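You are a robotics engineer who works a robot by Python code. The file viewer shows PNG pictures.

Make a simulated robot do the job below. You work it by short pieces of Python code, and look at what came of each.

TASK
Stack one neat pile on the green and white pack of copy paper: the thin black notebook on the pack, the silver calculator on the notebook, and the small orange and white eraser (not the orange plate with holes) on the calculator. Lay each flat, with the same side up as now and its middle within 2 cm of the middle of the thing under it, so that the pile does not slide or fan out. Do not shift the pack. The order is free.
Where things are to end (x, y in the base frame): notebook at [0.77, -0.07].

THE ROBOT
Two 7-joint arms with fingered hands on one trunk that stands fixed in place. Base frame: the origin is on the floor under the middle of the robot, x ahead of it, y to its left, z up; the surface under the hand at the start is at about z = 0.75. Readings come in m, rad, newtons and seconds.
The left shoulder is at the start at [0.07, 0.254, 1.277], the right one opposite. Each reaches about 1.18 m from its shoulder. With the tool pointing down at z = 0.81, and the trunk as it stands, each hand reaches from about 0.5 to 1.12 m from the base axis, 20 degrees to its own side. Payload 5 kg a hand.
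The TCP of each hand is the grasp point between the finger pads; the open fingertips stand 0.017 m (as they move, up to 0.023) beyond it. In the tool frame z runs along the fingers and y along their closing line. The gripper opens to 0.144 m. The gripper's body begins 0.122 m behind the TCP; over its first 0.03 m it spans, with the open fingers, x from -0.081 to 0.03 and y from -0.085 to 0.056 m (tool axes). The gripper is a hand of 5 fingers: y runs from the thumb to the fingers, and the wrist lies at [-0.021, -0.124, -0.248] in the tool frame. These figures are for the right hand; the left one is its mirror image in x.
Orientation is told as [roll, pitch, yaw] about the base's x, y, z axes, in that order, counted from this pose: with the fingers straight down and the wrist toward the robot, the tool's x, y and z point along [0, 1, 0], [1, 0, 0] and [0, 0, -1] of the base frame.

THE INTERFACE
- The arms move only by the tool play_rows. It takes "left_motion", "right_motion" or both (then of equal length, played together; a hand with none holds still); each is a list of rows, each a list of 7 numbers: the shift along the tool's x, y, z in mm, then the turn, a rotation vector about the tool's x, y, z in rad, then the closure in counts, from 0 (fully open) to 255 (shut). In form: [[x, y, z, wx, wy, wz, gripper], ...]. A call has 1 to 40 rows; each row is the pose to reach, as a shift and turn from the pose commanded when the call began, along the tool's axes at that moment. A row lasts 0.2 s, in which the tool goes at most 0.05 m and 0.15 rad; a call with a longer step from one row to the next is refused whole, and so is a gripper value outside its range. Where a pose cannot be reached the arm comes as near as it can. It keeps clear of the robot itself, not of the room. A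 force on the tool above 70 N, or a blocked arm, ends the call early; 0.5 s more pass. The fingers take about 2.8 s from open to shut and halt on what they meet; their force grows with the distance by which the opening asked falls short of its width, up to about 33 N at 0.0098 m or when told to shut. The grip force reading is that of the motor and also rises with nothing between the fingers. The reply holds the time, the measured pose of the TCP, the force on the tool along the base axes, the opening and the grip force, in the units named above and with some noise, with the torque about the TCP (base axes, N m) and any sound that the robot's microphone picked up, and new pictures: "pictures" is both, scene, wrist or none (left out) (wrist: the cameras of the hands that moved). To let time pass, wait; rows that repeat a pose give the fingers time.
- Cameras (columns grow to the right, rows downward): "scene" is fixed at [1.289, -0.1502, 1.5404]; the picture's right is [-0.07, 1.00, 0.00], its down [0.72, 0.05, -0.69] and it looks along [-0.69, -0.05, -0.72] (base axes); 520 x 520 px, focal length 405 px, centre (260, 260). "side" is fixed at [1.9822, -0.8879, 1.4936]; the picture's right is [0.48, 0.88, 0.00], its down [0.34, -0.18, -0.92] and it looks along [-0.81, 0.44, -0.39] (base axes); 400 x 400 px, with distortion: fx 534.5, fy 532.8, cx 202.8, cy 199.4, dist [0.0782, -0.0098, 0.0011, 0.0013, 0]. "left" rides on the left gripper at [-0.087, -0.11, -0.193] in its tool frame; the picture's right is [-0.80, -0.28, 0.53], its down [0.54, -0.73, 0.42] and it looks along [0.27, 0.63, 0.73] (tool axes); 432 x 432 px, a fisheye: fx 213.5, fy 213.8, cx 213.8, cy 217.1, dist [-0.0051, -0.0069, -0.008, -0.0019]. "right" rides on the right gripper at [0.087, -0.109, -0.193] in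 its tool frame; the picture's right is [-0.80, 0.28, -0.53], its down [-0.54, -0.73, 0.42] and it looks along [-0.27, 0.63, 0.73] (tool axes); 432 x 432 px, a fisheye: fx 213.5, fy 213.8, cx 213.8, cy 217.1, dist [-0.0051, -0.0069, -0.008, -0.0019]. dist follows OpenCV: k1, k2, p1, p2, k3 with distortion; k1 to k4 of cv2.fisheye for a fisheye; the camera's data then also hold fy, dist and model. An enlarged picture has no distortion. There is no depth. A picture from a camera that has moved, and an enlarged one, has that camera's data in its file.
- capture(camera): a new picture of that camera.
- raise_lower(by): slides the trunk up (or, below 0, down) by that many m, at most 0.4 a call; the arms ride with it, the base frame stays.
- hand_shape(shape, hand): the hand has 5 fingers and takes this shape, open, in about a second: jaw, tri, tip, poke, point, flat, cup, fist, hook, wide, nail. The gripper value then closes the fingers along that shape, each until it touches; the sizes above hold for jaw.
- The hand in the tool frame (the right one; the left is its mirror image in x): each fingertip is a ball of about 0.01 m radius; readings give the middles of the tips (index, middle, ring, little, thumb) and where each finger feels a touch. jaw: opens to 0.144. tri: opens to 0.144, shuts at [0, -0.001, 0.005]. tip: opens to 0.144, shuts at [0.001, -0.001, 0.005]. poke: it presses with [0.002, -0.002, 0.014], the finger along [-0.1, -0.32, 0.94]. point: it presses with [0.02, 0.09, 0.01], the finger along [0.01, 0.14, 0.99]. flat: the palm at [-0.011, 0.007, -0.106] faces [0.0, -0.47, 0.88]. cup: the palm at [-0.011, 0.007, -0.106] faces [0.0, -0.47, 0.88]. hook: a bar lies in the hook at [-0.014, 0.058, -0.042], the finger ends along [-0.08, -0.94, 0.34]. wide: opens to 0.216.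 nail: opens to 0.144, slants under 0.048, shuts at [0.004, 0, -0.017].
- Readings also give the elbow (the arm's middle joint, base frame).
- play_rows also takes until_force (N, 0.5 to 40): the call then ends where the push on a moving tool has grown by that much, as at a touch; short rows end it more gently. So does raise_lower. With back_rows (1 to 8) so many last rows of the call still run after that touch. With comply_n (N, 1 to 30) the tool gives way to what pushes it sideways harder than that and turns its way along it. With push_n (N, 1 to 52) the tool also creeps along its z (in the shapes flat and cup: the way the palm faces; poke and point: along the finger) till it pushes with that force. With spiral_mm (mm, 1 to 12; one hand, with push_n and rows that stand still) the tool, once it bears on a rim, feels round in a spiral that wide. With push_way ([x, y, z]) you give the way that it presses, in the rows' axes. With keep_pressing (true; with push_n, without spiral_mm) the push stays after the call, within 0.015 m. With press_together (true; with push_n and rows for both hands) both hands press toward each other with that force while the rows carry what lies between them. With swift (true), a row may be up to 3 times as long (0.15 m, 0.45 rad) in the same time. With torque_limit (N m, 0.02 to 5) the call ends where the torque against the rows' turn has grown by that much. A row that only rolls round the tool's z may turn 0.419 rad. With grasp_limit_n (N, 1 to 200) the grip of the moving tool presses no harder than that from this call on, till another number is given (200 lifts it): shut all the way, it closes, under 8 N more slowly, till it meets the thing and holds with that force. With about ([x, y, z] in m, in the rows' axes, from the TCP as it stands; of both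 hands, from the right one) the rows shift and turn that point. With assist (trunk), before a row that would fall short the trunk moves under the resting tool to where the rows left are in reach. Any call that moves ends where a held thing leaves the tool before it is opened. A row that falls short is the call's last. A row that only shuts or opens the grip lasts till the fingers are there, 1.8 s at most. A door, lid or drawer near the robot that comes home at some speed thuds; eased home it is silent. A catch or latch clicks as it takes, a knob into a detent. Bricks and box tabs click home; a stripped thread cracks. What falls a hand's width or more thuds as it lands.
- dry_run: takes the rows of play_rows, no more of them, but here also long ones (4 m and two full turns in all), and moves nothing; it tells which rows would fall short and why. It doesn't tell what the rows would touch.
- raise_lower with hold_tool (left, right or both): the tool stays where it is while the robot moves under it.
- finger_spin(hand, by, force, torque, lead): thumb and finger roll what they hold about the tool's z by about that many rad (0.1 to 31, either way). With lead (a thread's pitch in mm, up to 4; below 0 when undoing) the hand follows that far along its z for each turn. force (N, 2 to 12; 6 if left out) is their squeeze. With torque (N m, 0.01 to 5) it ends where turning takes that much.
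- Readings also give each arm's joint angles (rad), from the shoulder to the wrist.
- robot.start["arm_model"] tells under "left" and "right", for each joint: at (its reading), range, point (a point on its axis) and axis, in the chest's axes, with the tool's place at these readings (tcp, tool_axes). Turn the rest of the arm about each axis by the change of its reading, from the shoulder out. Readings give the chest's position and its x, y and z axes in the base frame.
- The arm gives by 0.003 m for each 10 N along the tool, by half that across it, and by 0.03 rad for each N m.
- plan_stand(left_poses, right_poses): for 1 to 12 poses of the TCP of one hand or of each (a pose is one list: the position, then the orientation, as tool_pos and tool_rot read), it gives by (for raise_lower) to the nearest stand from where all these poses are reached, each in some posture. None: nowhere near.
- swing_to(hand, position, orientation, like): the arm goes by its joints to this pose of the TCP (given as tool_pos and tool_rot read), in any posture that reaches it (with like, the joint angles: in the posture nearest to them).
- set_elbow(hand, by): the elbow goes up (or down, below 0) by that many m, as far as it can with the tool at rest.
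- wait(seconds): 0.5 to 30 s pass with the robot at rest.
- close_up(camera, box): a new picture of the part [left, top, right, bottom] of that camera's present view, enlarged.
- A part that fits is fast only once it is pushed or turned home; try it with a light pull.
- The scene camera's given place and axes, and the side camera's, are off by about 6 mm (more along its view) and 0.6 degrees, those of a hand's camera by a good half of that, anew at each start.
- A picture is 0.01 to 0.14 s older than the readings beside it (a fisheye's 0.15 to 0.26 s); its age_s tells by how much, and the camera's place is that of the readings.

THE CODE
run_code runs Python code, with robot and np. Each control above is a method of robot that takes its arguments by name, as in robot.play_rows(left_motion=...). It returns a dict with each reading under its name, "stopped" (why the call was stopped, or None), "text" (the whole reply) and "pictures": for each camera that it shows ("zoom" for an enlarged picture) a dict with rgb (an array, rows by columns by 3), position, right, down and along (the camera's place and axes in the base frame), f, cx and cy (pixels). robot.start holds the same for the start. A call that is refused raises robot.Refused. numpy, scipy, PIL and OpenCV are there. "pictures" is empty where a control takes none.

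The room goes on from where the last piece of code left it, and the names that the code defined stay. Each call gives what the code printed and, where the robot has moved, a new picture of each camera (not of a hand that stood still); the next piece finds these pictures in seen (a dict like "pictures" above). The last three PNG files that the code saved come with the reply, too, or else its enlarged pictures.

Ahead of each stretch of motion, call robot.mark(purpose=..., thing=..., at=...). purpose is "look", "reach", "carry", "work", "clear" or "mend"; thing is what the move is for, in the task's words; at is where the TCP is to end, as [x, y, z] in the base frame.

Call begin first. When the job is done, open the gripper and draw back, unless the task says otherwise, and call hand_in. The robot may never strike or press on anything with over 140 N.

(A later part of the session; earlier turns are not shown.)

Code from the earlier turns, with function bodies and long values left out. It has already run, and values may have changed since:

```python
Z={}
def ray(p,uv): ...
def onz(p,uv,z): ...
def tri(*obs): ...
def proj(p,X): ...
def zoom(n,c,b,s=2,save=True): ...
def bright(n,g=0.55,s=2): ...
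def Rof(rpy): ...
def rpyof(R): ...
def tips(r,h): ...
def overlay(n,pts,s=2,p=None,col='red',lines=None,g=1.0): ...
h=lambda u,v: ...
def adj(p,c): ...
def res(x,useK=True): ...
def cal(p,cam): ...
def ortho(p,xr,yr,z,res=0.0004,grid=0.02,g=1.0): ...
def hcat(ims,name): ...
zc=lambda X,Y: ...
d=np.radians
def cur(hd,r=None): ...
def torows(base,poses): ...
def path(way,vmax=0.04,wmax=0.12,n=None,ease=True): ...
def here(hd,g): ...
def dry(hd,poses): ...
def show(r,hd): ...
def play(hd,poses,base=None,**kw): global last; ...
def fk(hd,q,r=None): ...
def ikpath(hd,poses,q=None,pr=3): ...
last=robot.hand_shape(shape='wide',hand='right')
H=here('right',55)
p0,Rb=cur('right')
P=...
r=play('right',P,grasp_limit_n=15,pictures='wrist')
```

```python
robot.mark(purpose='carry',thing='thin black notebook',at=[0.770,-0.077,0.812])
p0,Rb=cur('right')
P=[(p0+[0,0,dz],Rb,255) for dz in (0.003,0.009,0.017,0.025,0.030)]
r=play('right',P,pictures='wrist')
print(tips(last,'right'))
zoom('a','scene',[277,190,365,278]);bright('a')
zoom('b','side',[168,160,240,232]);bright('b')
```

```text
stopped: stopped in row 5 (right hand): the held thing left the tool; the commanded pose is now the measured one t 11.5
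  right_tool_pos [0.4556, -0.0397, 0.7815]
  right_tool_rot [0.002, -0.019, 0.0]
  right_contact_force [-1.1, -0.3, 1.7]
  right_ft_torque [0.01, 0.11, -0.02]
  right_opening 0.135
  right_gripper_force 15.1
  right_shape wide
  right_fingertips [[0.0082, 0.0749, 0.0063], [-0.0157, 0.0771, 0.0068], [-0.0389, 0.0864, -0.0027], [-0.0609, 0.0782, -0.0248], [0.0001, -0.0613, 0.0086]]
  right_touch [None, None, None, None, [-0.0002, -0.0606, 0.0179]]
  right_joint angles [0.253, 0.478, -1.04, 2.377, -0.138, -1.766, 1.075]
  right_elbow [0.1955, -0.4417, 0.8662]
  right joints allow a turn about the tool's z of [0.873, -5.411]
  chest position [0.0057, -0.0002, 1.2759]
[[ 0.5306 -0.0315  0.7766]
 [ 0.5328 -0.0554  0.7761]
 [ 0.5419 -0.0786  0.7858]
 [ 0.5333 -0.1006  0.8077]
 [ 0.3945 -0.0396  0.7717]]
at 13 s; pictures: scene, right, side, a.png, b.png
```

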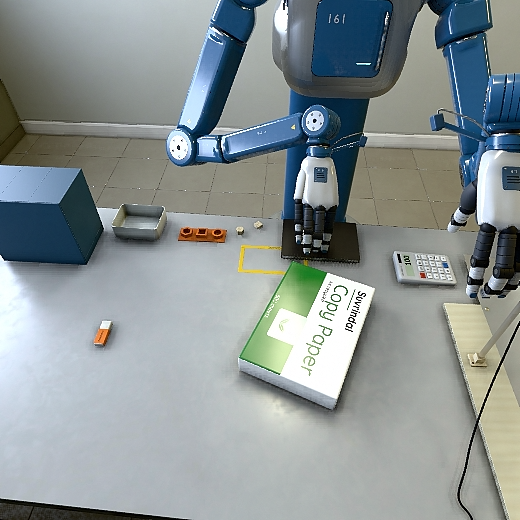

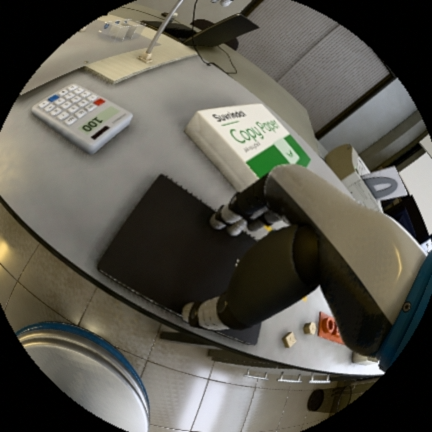

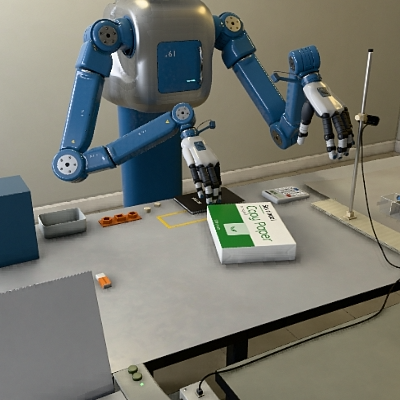

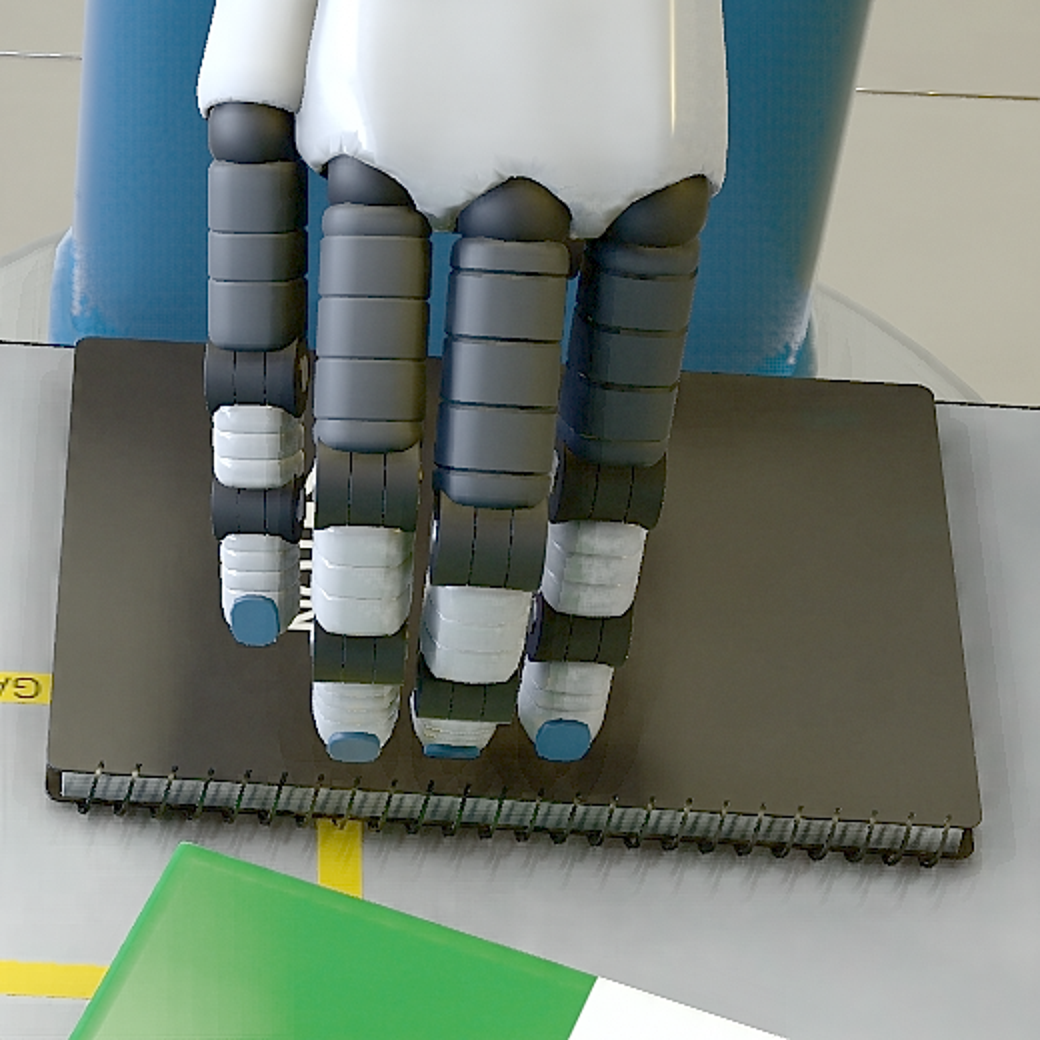

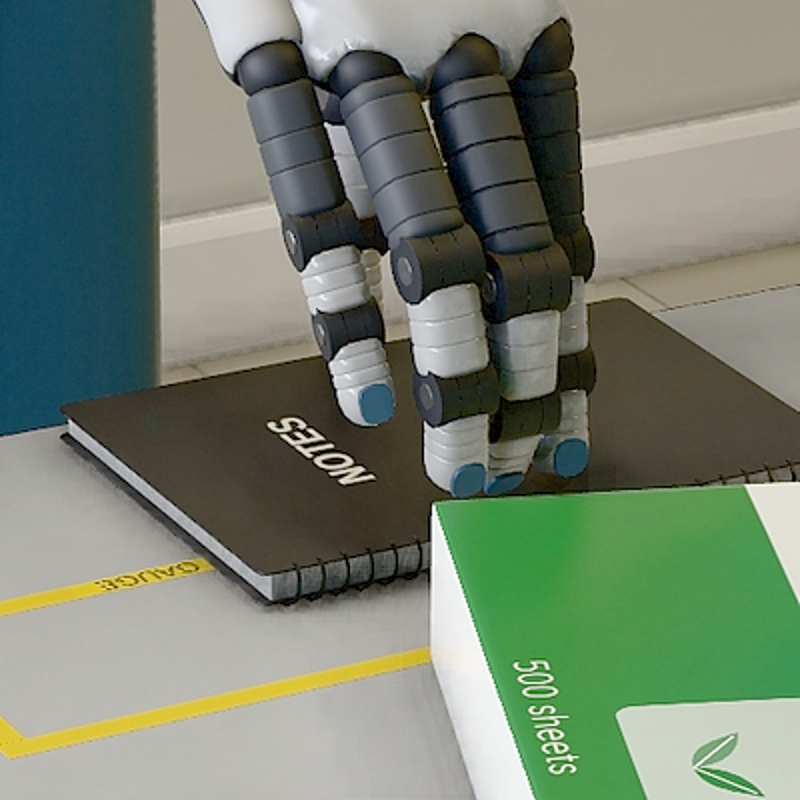

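```python
hcat([ortho(cal(seen['right'],'right'),(0.34,0.62),(-0.18,0.10),0.7625,0.0004,g=0.6),ortho(cal(Z['a'],'scene'),(0.34,0.62),(-0.18,0.10),0.7625,0.0004,g=0.6)],'o1.png')
zoom('c','side',[180,195,215,230]);bright('c')
print(last['text'])
```

```text
time: 11.5
left_tool_pos: [0.7386, 0.1995, 0.9895]
left_tool_rot: [0.0, 0.003, 0.001]
left_contact_force: [-0.5, 0.1, 0.0]
left_ft_torque: [-0.04, 0.0, -0.01]
left_opening: 0.1437
left_gripper_force: 0.1
left_shape: jaw
left_fingertips: [[-0.0095, 0.0804, 0.0052], [0.0159, 0.0812, 0.0065], [0.0388, 0.083, -0.0002], [0.0606, 0.0798, -0.0258], [-0.0005, -0.083, 0.0037]]
left_joint angles: [0.607, 0.284, -0.293, 2.011, 0.274, -1.876, 0.398]
left_elbow: [0.3588, 0.3767, 0.9236]
right_tool_pos: [0.4556, -0.0397, 0.7815]
right_tool_rot: [0.002, -0.019, 0.0]
right_contact_force: [-1.1, -0.3, 1.7]
right_ft_torque: [0.01, 0.11, -0.02]
right_opening: 0.135
right_gripper_force: 15.1
right_shape: wide
right_fingertips: [[0.0082, 0.0749, 0.0063], [-0.0157, 0.0771, 0.0068], [-0.0389, 0.0864, -0.0027], [-0.0609, 0.0782, -0.0248], [0.0001, -0.0613, 0.0086]]
right_touch: [-, -, -, -, [-0.0002, -0.0606, 0.0179]]
right_joint angles: [0.253, 0.478, -1.04, 2.377, -0.138, -1.766, 1.075]
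right_elbow: [0.1955, -0.4417, 0.8662]
right joints allow a turn about the tool's z of: [0.873, -5.411]
trunk travel left (down, up): [-0.375, 0.565]
chest position: [0.0057, -0.0002, 1.2759]
chest axes: [[1.0, 0.0, -0.0042], [0.0, 1.0, -0.0002], [0.0042, 0.0002, 1.0]]
stopped in row 5 (right hand): the held thing left the tool; the commanded pose is now the measured one
at 15 s; pictures: o1.png, c.png
```

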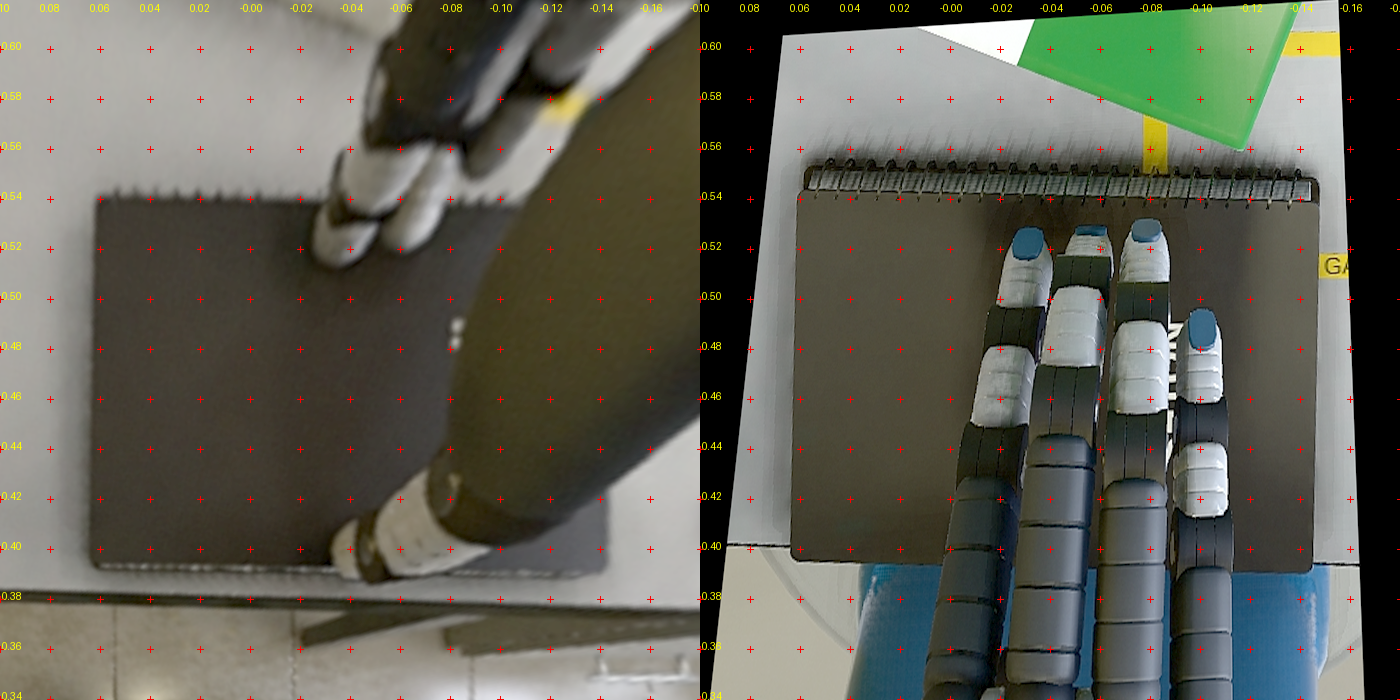

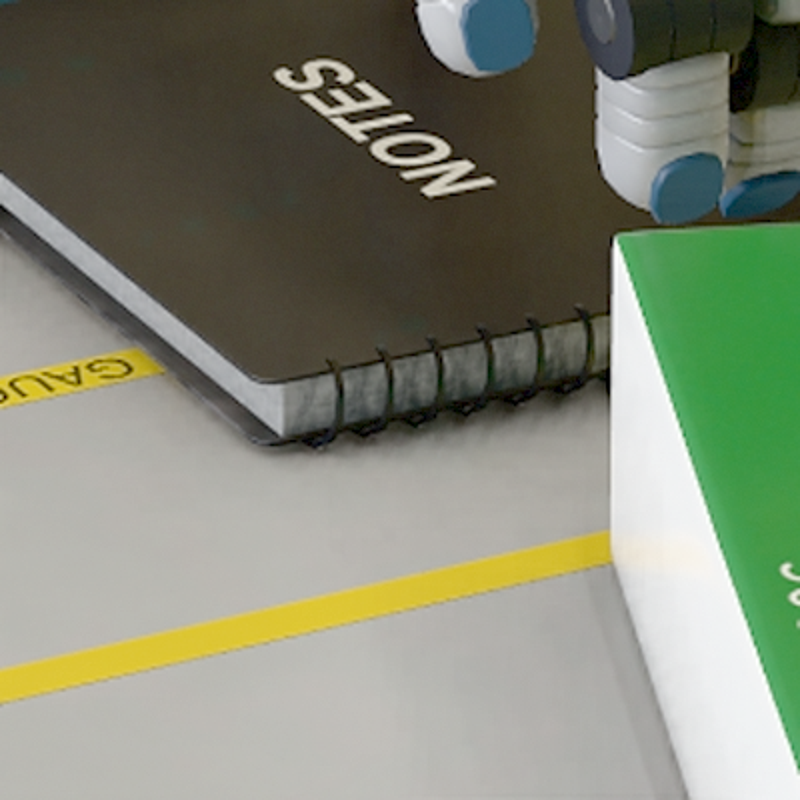

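```python
robot.mark(purpose='mend',thing='thin black notebook',at=[0.467,-0.039,0.756])
p0,Rb=cur('right')
Rg=Rof([0,-0.012,d(-1.2)])
P=[(p0+[0.002,0,0.003],Rb,53),(p0+[0.002,0,0.003],Rb,53),(np.array([0.463,-0.039,0.784]),Rg,53),(np.array([0.467,-0.039,0.781]),Rg,53)]
r=play('right',P)
print(tips(last,'right'))
if last['right_opening']>0.165:
    P=[(np.array([0.467,-0.039,z]),Rg,53) for z in np.r_[np.arange(0.776,0.762,-0.005),0.7605,0.758,0.756,0.754,0.752,0.750]]
    r=play('right',P,until_force=3,pictures='wrist')
    print(tips(last,'right'))
```

```text
stopped: None t 16.3
  right_tool_pos [0.4675, -0.0386, 0.7809]
  right_tool_rot [0.001, -0.015, -0.023]
  right_contact_force [1.1, 0.1, 1.3]
  right_ft_torque [0.01, 0.06, -0.02]
  right_opening 0.1702
  right_gripper_force 0.0
  right_shape wide
  right_fingertips [[0.0082, 0.095, -0.0041], [-0.0161, 0.0945, -0.0029], [-0.0389, 0.0958, -0.008], [-0.0605, 0.09, -0.0339], [0.0013, -0.0962, -0.0054]]
  right_joint angles [0.264, 0.463, -1.025, 2.351, -0.131, -1.77, 1.077]
  right_elbow [0.2011, -0.4372, 0.8629]
  right joints allow a turn about the tool's z of [0.873, -5.061]
  chest position [0.0059, -0.0001, 1.2758]
[[ 0.5626 -0.0326  0.7864]
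 [ 0.5616 -0.0569  0.7852]
 [ 0.5622 -0.0797  0.7903]
 [ 0.5556 -0.1012  0.8161]
 [ 0.3713 -0.0351  0.7849]]
stopped: stopped in row 8 (right hand): the force on the tool changed by as much as was asked; the commanded pose now lies on the row's line, as far along as the tool got t 18.5
  right_tool_pos [0.4671, -0.0398, 0.7573]
  right_tool_rot [-0.001, -0.017, -0.023]
  right_contact_force [0.2, 0.6, 0.5]
  right_ft_torque [0.0, -0.08, -0.01]
  right_opening 0.1706
  right_gripper_force 0.1
  right_shape wide
  right_fingertips [[0.0082, 0.095, -0.0041], [-0.0163, 0.096, -0.0033], [-0.0389, 0.0958, -0.008], [-0.0605, 0.09, -0.0339], [0.0013, -0.0962, -0.0054]]
  right_joint angles [0.246, 0.48, -1.044, 2.316, -0.152, -1.714, 1.101]
  right_elbow [0.1936, -0.4472, 0.8674]
  right joints allow a turn about the tool's z of [0.873, -5.411]
  chest position [0.006, -0.0001, 1.2759]
[[ 0.5622 -0.0338  0.763 ]
 [ 0.5626 -0.0583  0.7622]
 [ 0.5618 -0.0809  0.767 ]
 [ 0.5551 -0.1023  0.7928]
 [ 0.3709 -0.0363  0.7611]]
at 18 s; pictures: scene, right, side
```

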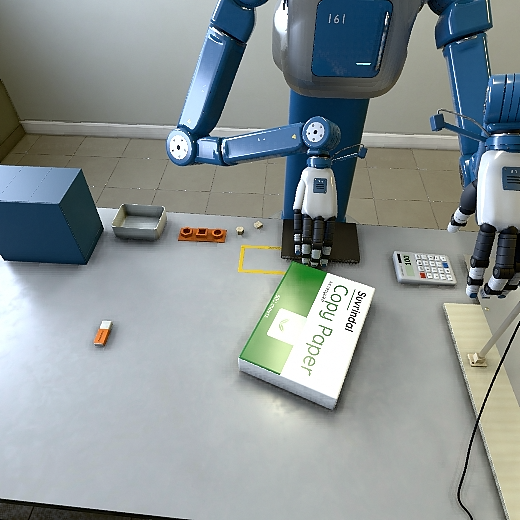

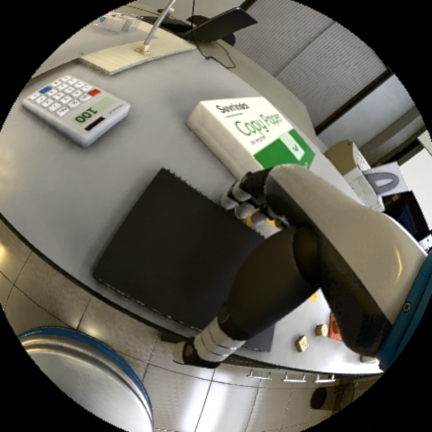

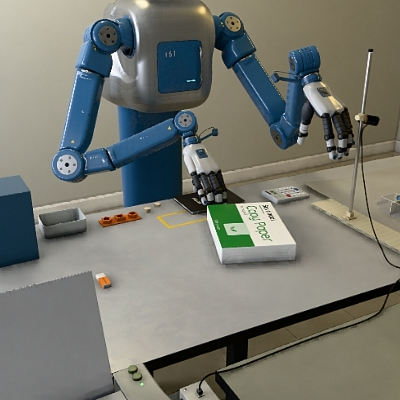

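```python
robot.mark(purpose='mend',thing='thin black notebook',at=[0.443,-0.039,0.755])
p0,Rb=cur('right')
P=[(p0+np.array([-s,s*0.021,0]),Rb,53) for s in (0.001,0.004,0.008,0.012,0.016,0.020,0.023,0.024,0.024)]
r=play('right',P,push_n=3,pictures='wrist')
print(tips(last,'right'))
zoom('a','scene',[277,190,365,278],save=False)
hcat([ortho(cal(r['pictures']['right'],'right'),(0.32,0.60),(-0.18,0.10),0.7625,0.0004,g=0.6),ortho(cal(Z['a'],'scene'),(0.32,0.60),(-0.18,0.10),0.7625,0.0004,g=0.6)],'o1.png')
```

```text
stopped: None t 20.8
  right_tool_pos [0.4429, -0.0376, 0.7548]
  right_tool_rot [-0.003, -0.028, -0.022]
  right_contact_force [2.2, 0.4, 3.4]
  right_ft_torque [-0.05, -0.39, 0.01]
  right_opening 0.1713
  right_gripper_force 0.1
  right_shape wide
  right_fingertips [[0.009, 0.0958, -0.0044], [-0.0163, 0.096, -0.0033], [-0.0389, 0.0963, -0.0084], [-0.0605, 0.09, -0.0339], [-0.0008, -0.0973, -0.0055]]
  right_touch [[0.0087, 0.0861, -0.005], [-0.0121, 0.1005, 0.0077], None, None, None]
  right_joint angles [0.209, 0.487, -1.073, 2.349, -0.208, -1.724, 1.114]
  right_elbow [0.1746, -0.445, 0.8616]
  right joints allow a turn about the tool's z of [0.873, -5.585]
  chest position [0.0056, -0.0001, 1.2759]
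[[ 0.5387 -0.0307  0.7619]
 [ 0.5384 -0.056   0.7608]
 [ 0.538  -0.0786  0.766 ]
 [ 0.5306 -0.0999  0.7914]
 [ 0.3455 -0.0362  0.7576]]
at 21 s; pictures: scene, right, side, o1.png
```

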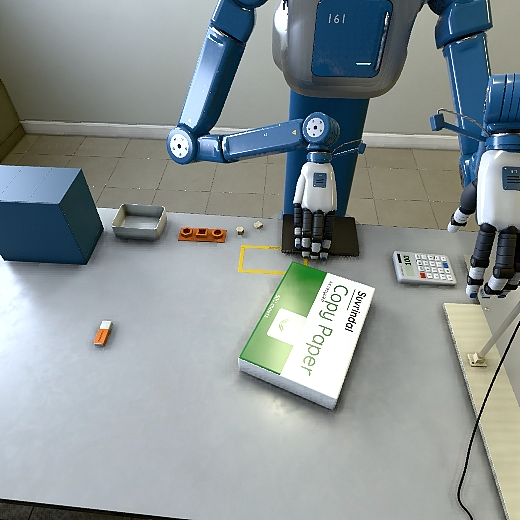

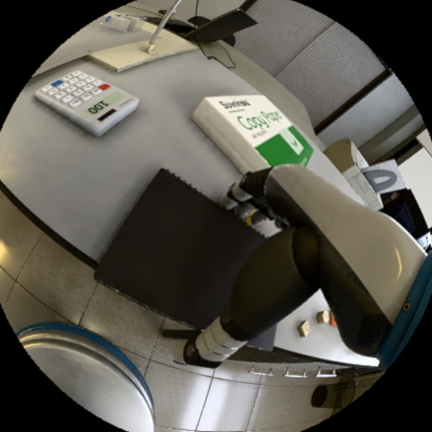

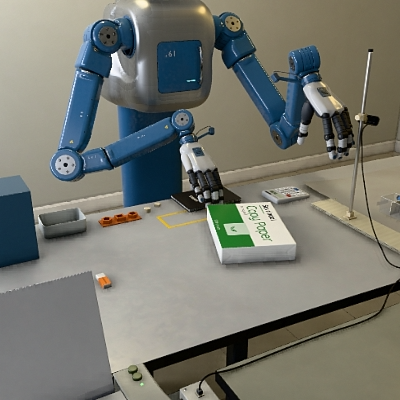

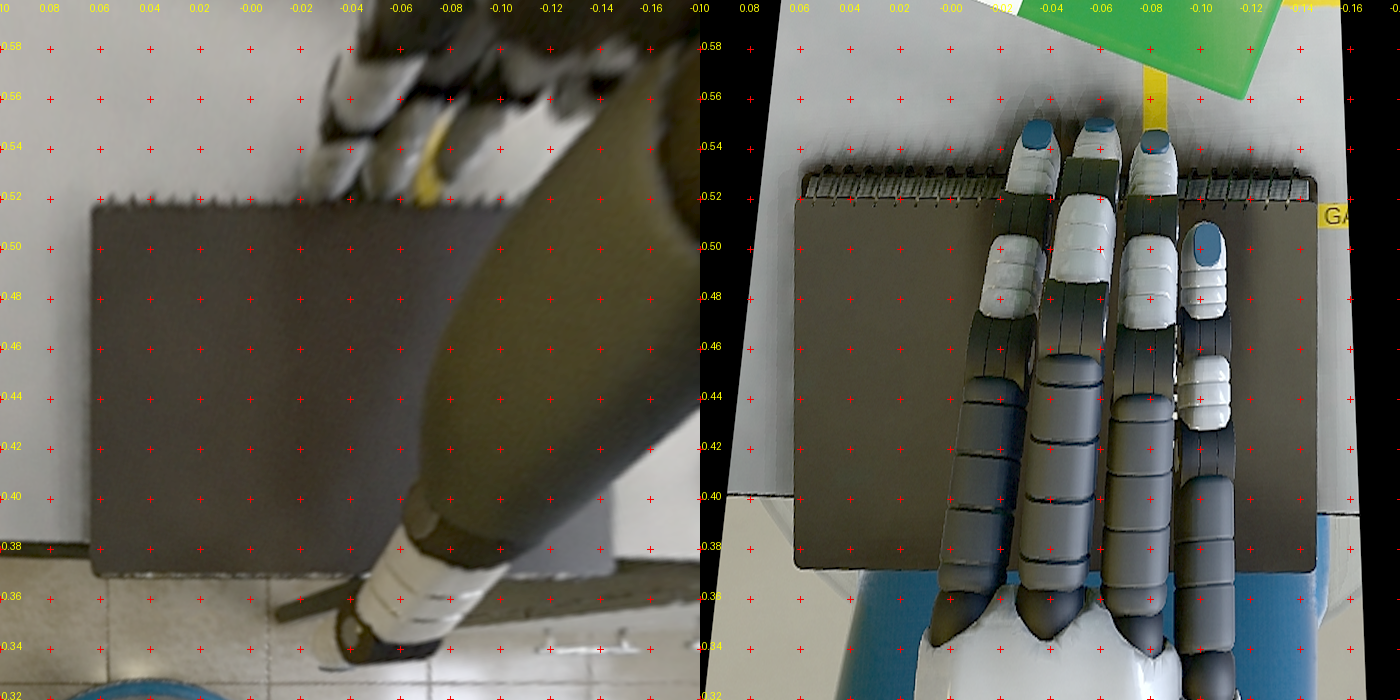

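```python
robot.mark(purpose='mend',thing='thin black notebook',at=[0.443,-0.038,0.756])
rows=[[0,0,0,0.008,0,0,62],[0,0,0,0.016,0,0,75],[0,0,0,0.016,0,0,90],[0,0,0,0.016,0,0,255],[0,0,0,0.016,0,0,255],[0,0,0,0.016,0,0,255]]
last=robot.play_rows(right_motion=rows,about=[0,0.096,0.007],grasp_limit_n=25,pictures='wrist'); show(last,'right')
print(tips(last,'right'))
def touches(r,hd):
    p,R=cur(hd,r); return [None if t is None else (p+R@np.array(t)).round(4) for t in r.get(hd+'_touch',[])]
print(touches(last,'right'))
zoom('a','scene',[277,190,365,278]);bright('a')
zoom('b','side',[168,160,240,232]);bright('b')
```

```text
stopped: None t 22.5
  right_tool_pos [0.4437, -0.0389, 0.7581]
  right_tool_rot [0.0, -0.017, -0.021]
  right_contact_force [0.9, 0.1, 9.1]
  right_mean force [0.79, -0.16, 7.02]
  right_ft_torque [-0.1, -0.57, 0.07]
  right_opening 0.1635
  right_gripper_force 24.9
  right_shape wide
  right_fingertips [[0.0086, 0.089, -0.0012], [-0.0153, 0.0915, -0.0013], [-0.039, 0.0913, -0.0049], [-0.0613, 0.0858, -0.0297], [0.0002, -0.0812, 0.0018]]
  right_touch [[0.0082, 0.0821, -0.0044], [-0.013, 0.0929, 0.0091], [-0.0382, 0.0831, -0.0046], None, [-0.0002, -0.0732, -0.0008]]
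  right_joint angles [0.213, 0.485, -1.065, 2.353, -0.19, -1.731, 1.107]
  right_elbow [0.1787, -0.448, 0.8611]
  right joints allow a turn about the tool's z of [0.873, -5.411]
  chest position [0.0047, 0.0013, 1.2758]
[[ 0.5328 -0.0322  0.7608]
 [ 0.5348 -0.0561  0.761 ]
 [ 0.5341 -0.0798  0.7646]
 [ 0.5277 -0.102   0.7893]
 [ 0.3626 -0.037   0.7549]]
[array([ 0.5259, -0.0324,  0.7639]), array([ 0.5364, -0.0539,  0.7506]), array([ 0.5259, -0.0788,  0.7641]), None, array([ 0.3705, -0.0376,  0.7577])]
at 23 s; pictures: scene, right, side, a.png, b.png
```

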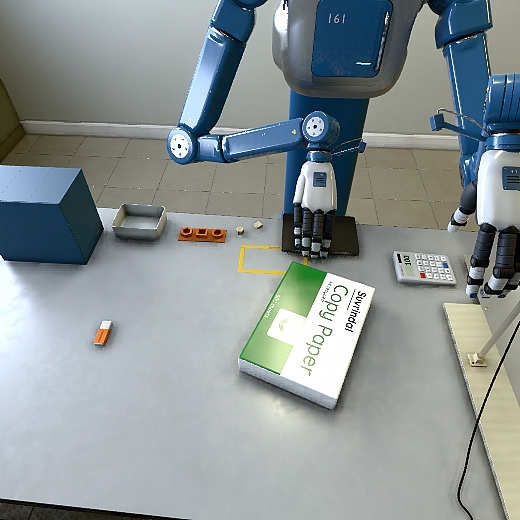

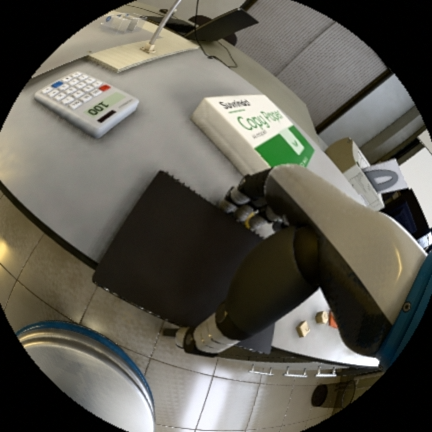

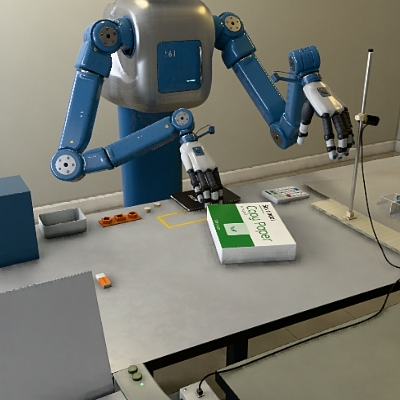

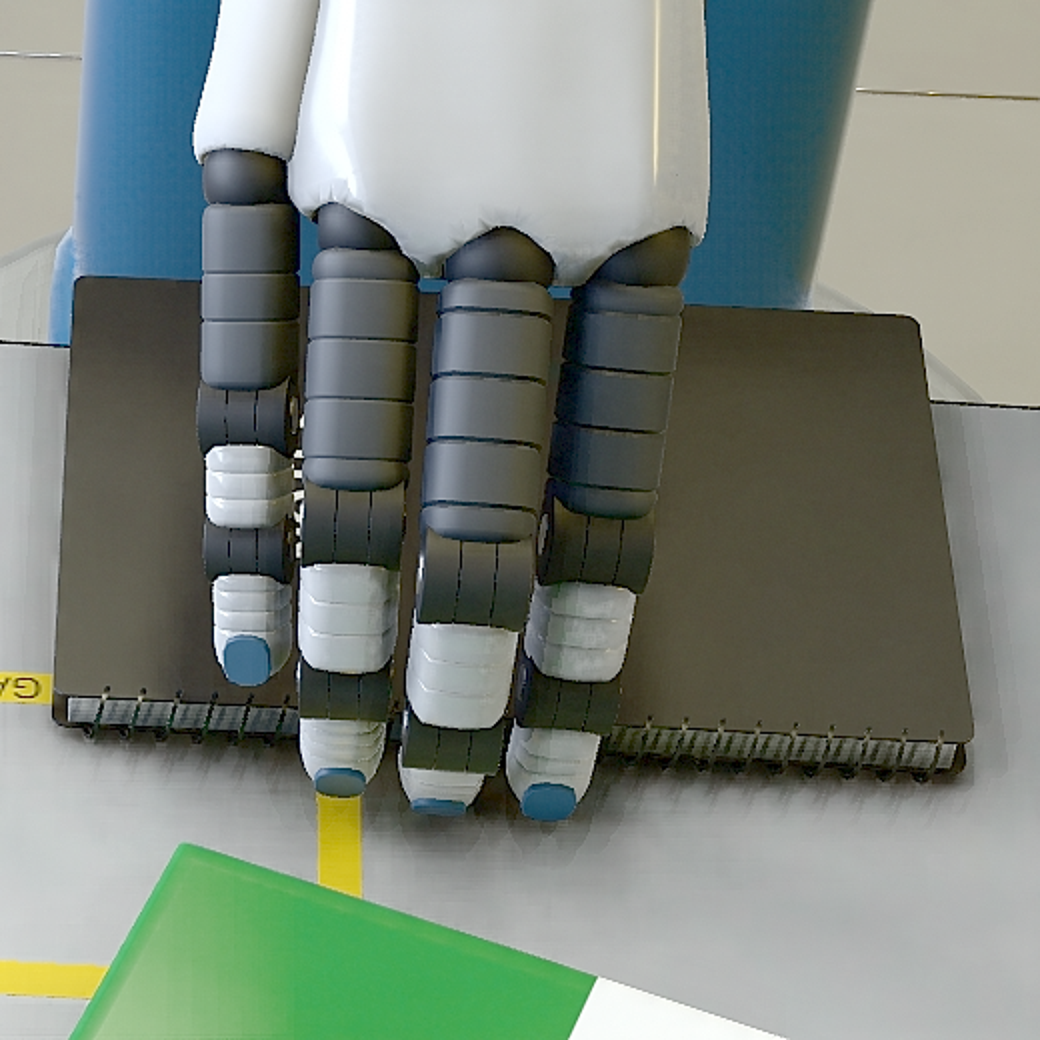

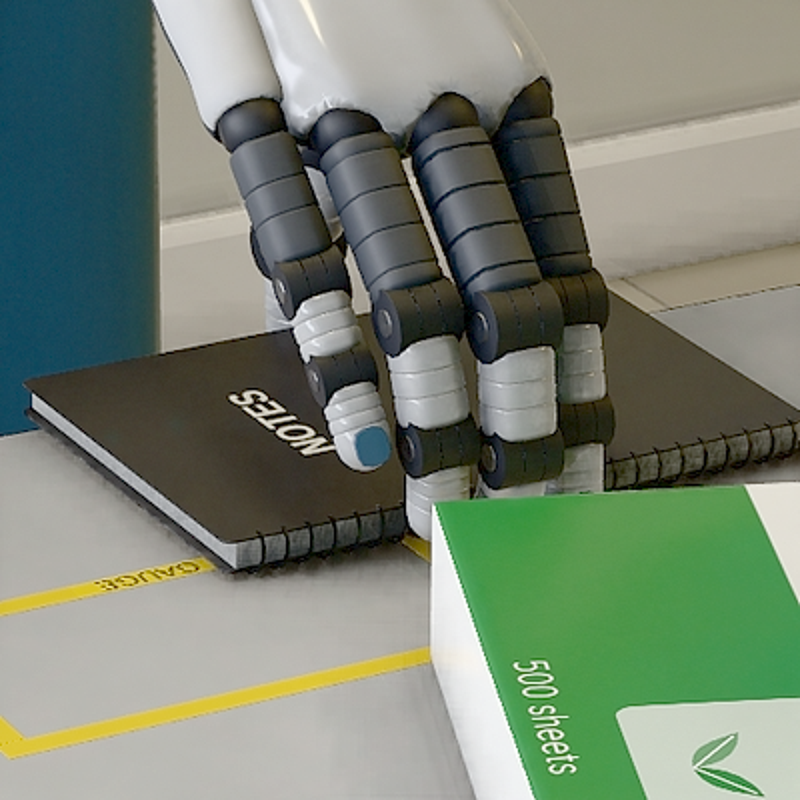

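```python
robot.mark(purpose='carry',thing='thin black notebook',at=[0.770,-0.077,0.812])
rows=[[0,0,-z,0,0,0,255] for z in (1.5,3.5,6,9,12,15,16,16)]
last=robot.play_rows(right_motion=rows,pictures='wrist'); show(last,'right')
print(tips(last,'right'));print(touches(last,'right'))
zoom('a','scene',[277,190,365,278]);bright('a')
zoom('b','side',[168,160,240,232]);bright('b')
```

```text
stopped: None t 24.3
  right_tool_pos [0.4433, -0.0389, 0.7708]
  right_tool_rot [0.004, 0.002, -0.021]
  right_contact_force [0.1, 0.1, -3.9]
  right_ft_torque [-0.02, 0.02, 0.0]
  right_opening 0.1586
  right_gripper_force 25.1
  right_shape wide
  right_fingertips [[0.0081, 0.0898, -0.0007], [-0.0165, 0.0902, 0.0001], [-0.0392, 0.0895, -0.0052], [-0.061, 0.0811, -0.0261], [-0.0004, -0.0825, 0.0008]]
  right_touch [[0.008, 0.0809, -0.0017], [-0.016, 0.0821, 0.0001], [-0.0397, 0.0822, -0.002], None, [0.0006, -0.0733, -0.0015]]
  right_joint angles [0.223, 0.471, -1.044, 2.372, -0.157, -1.773, 1.089]
  right_elbow [0.1834, -0.4373, 0.8608]
  right joints allow a turn about the tool's z of [0.873, -5.585]
  chest position [0.0059, 0.0001, 1.2771]
[[ 0.5333 -0.0327  0.7714]
 [ 0.5331 -0.0573  0.7705]
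 [ 0.532  -0.08    0.7757]
 [ 0.5232 -0.1017  0.7965]
 [ 0.3608 -0.0376  0.7702]]
[array([ 0.5244, -0.0326,  0.7724]), array([ 0.525 , -0.0566,  0.7705]), array([ 0.5247, -0.0803,  0.7725]), None, array([ 0.37  , -0.0368,  0.7724])]
at 24 s; pictures: scene, right, side, a.png, b.png
```

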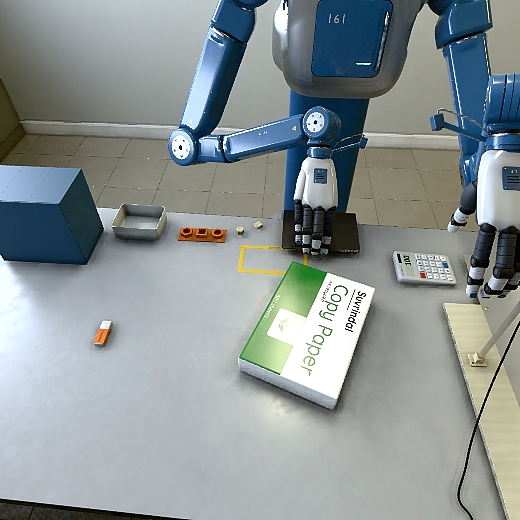

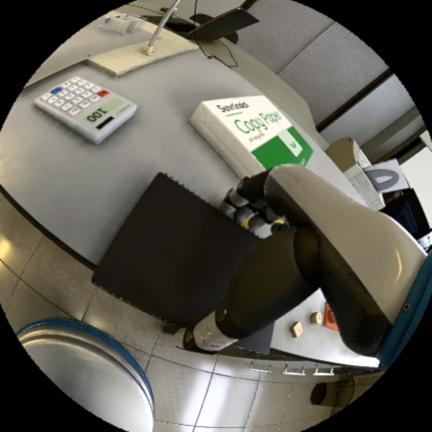

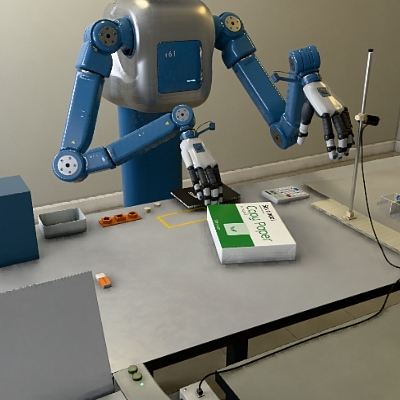

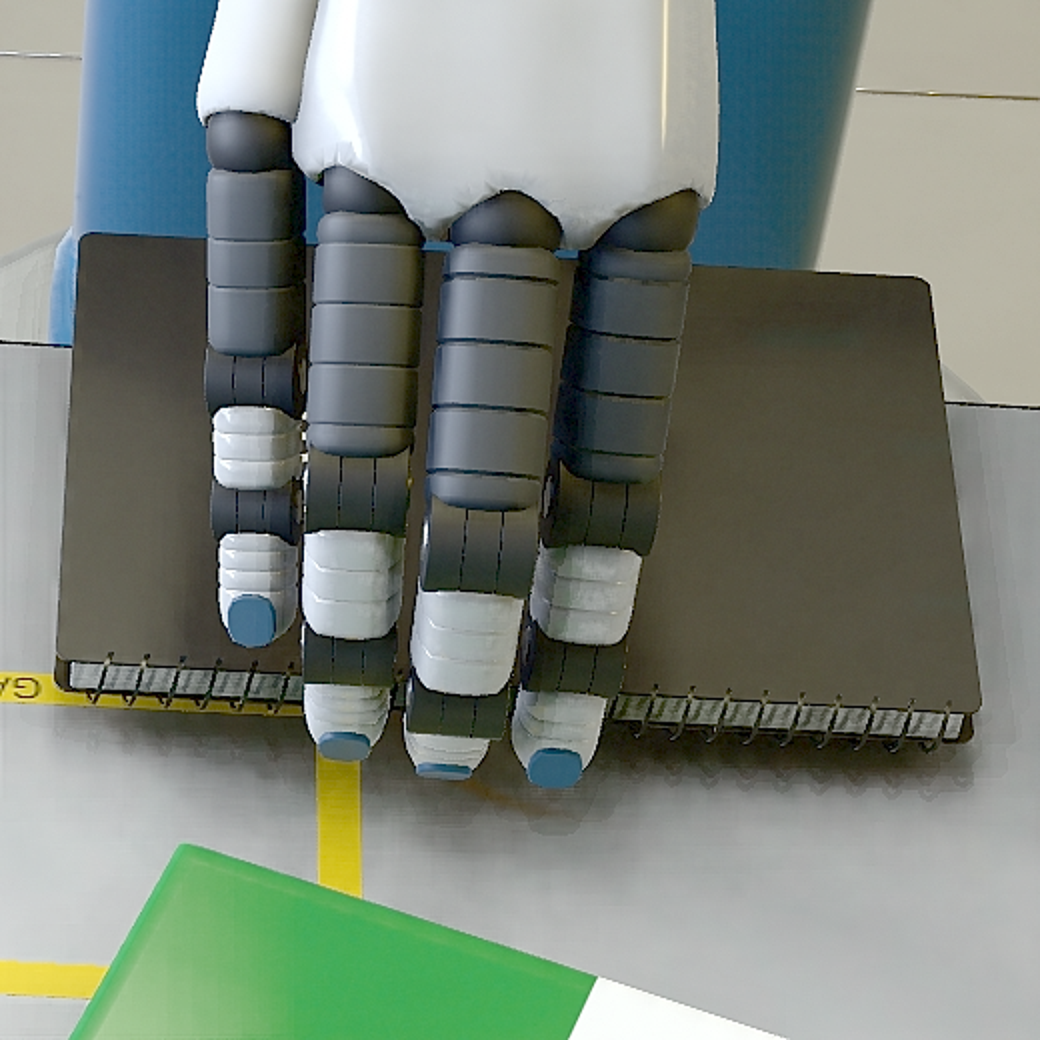

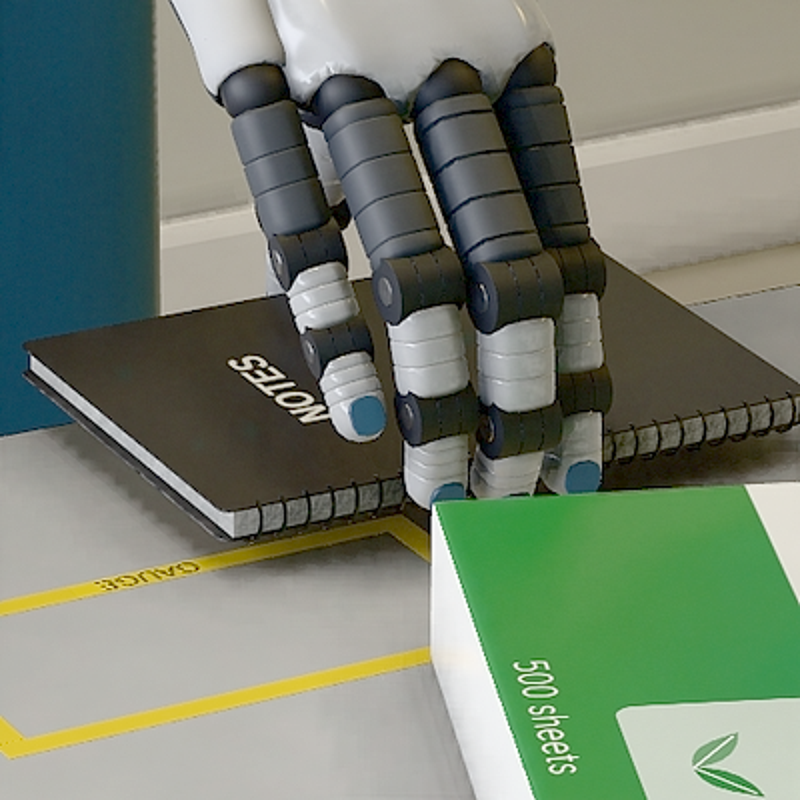

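```python
H=here('right',255); H[2]+=0.001
P=path([H,[0.452,-0.040,0.812,0.002,0,d(-1.2),255],[0.49,-0.044,0.830,0.002,0,d(4),255],[0.73,-0.070,0.830,0.002,0,d(62),255],[0.768,-0.074,0.822,0.002,0,d(68.1),255]],vmax=0.026,wmax=0.095)
for p,R,g in P: print(p,np.degrees(rpyof(R)[2]).round(1))
r=play('right',P,pictures='wrist')
print(tips(last,'right'));print(touches(last,'right'))
zoom('a','scene',[225,250,390,415]);
zoom('b','side',[195,170,305,280]);
```

```text
[ 0.4436 -0.0389  0.7803] -1.2
[ 0.4464 -0.0393  0.7972] -1.2
[ 0.4579 -0.0406  0.8181] -0.7
[ 0.4797 -0.0429  0.8284] 2.4
[ 0.5039 -0.0455  0.83  ] 6.4
[ 0.528  -0.0481  0.83  ] 11.4
[ 0.5499 -0.0504  0.83  ] 16.5
[ 0.5699 -0.0526  0.83  ] 21.6
[ 0.589  -0.0547  0.83  ] 26.7
[ 0.6076 -0.0567  0.83  ] 31.8
[ 0.626  -0.0588  0.83  ] 36.9
[ 0.6447 -0.0608  0.83  ] 42.0
[ 0.6641 -0.0629  0.83  ] 47.2
[ 0.6846 -0.0651  0.83  ] 52.3
[ 0.707  -0.0675  0.83  ] 57.4
[ 0.7313 -0.0701  0.83  ] 62.2
[ 0.7504 -0.0722  0.8267] 65.4
[ 0.7621 -0.0734  0.8235] 67.2
[ 0.768 -0.074  0.822] 68.1
stopped: stopped in row 3 (right hand): the held thing left the tool; the commanded pose is now the measured one t 25.3
  right_tool_pos [0.4437, -0.0375, 0.7879]
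  right_tool_rot [0.006, 0.003, -0.023]
  right_contact_force [-1.2, 0.1, 0.0]
  right_ft_torque [0.0, -0.04, 0.0]
  right_opening 0.0803
  right_gripper_force 24.7
  right_shape wide
  right_fingertips [[0.0075, 0.0498, 0.0076], [-0.0167, 0.0601, 0.0056], [-0.0396, 0.0836, -0.0028], [-0.06, 0.0689, -0.0214], [0.0012, -0.0354, 0.0056]]
  right_joint angles [0.243, 0.456, -1.033, 2.396, -0.141, -1.815, 1.077]
  right_elbow [0.191, -0.4324, 0.8608]
  right joints allow a turn about the tool's z of [0.698, -5.585]
  chest position [0.0054, -0.0001, 1.2774]
[[ 0.4936 -0.0311  0.7802]
 [ 0.5034 -0.0555  0.782 ]
 [ 0.5264 -0.079   0.7902]
 [ 0.5113 -0.0992  0.8087]
 [ 0.4083 -0.0355  0.7824]]
[]
at 26 s; pictures: scene, right, side, a.png, b.png
```

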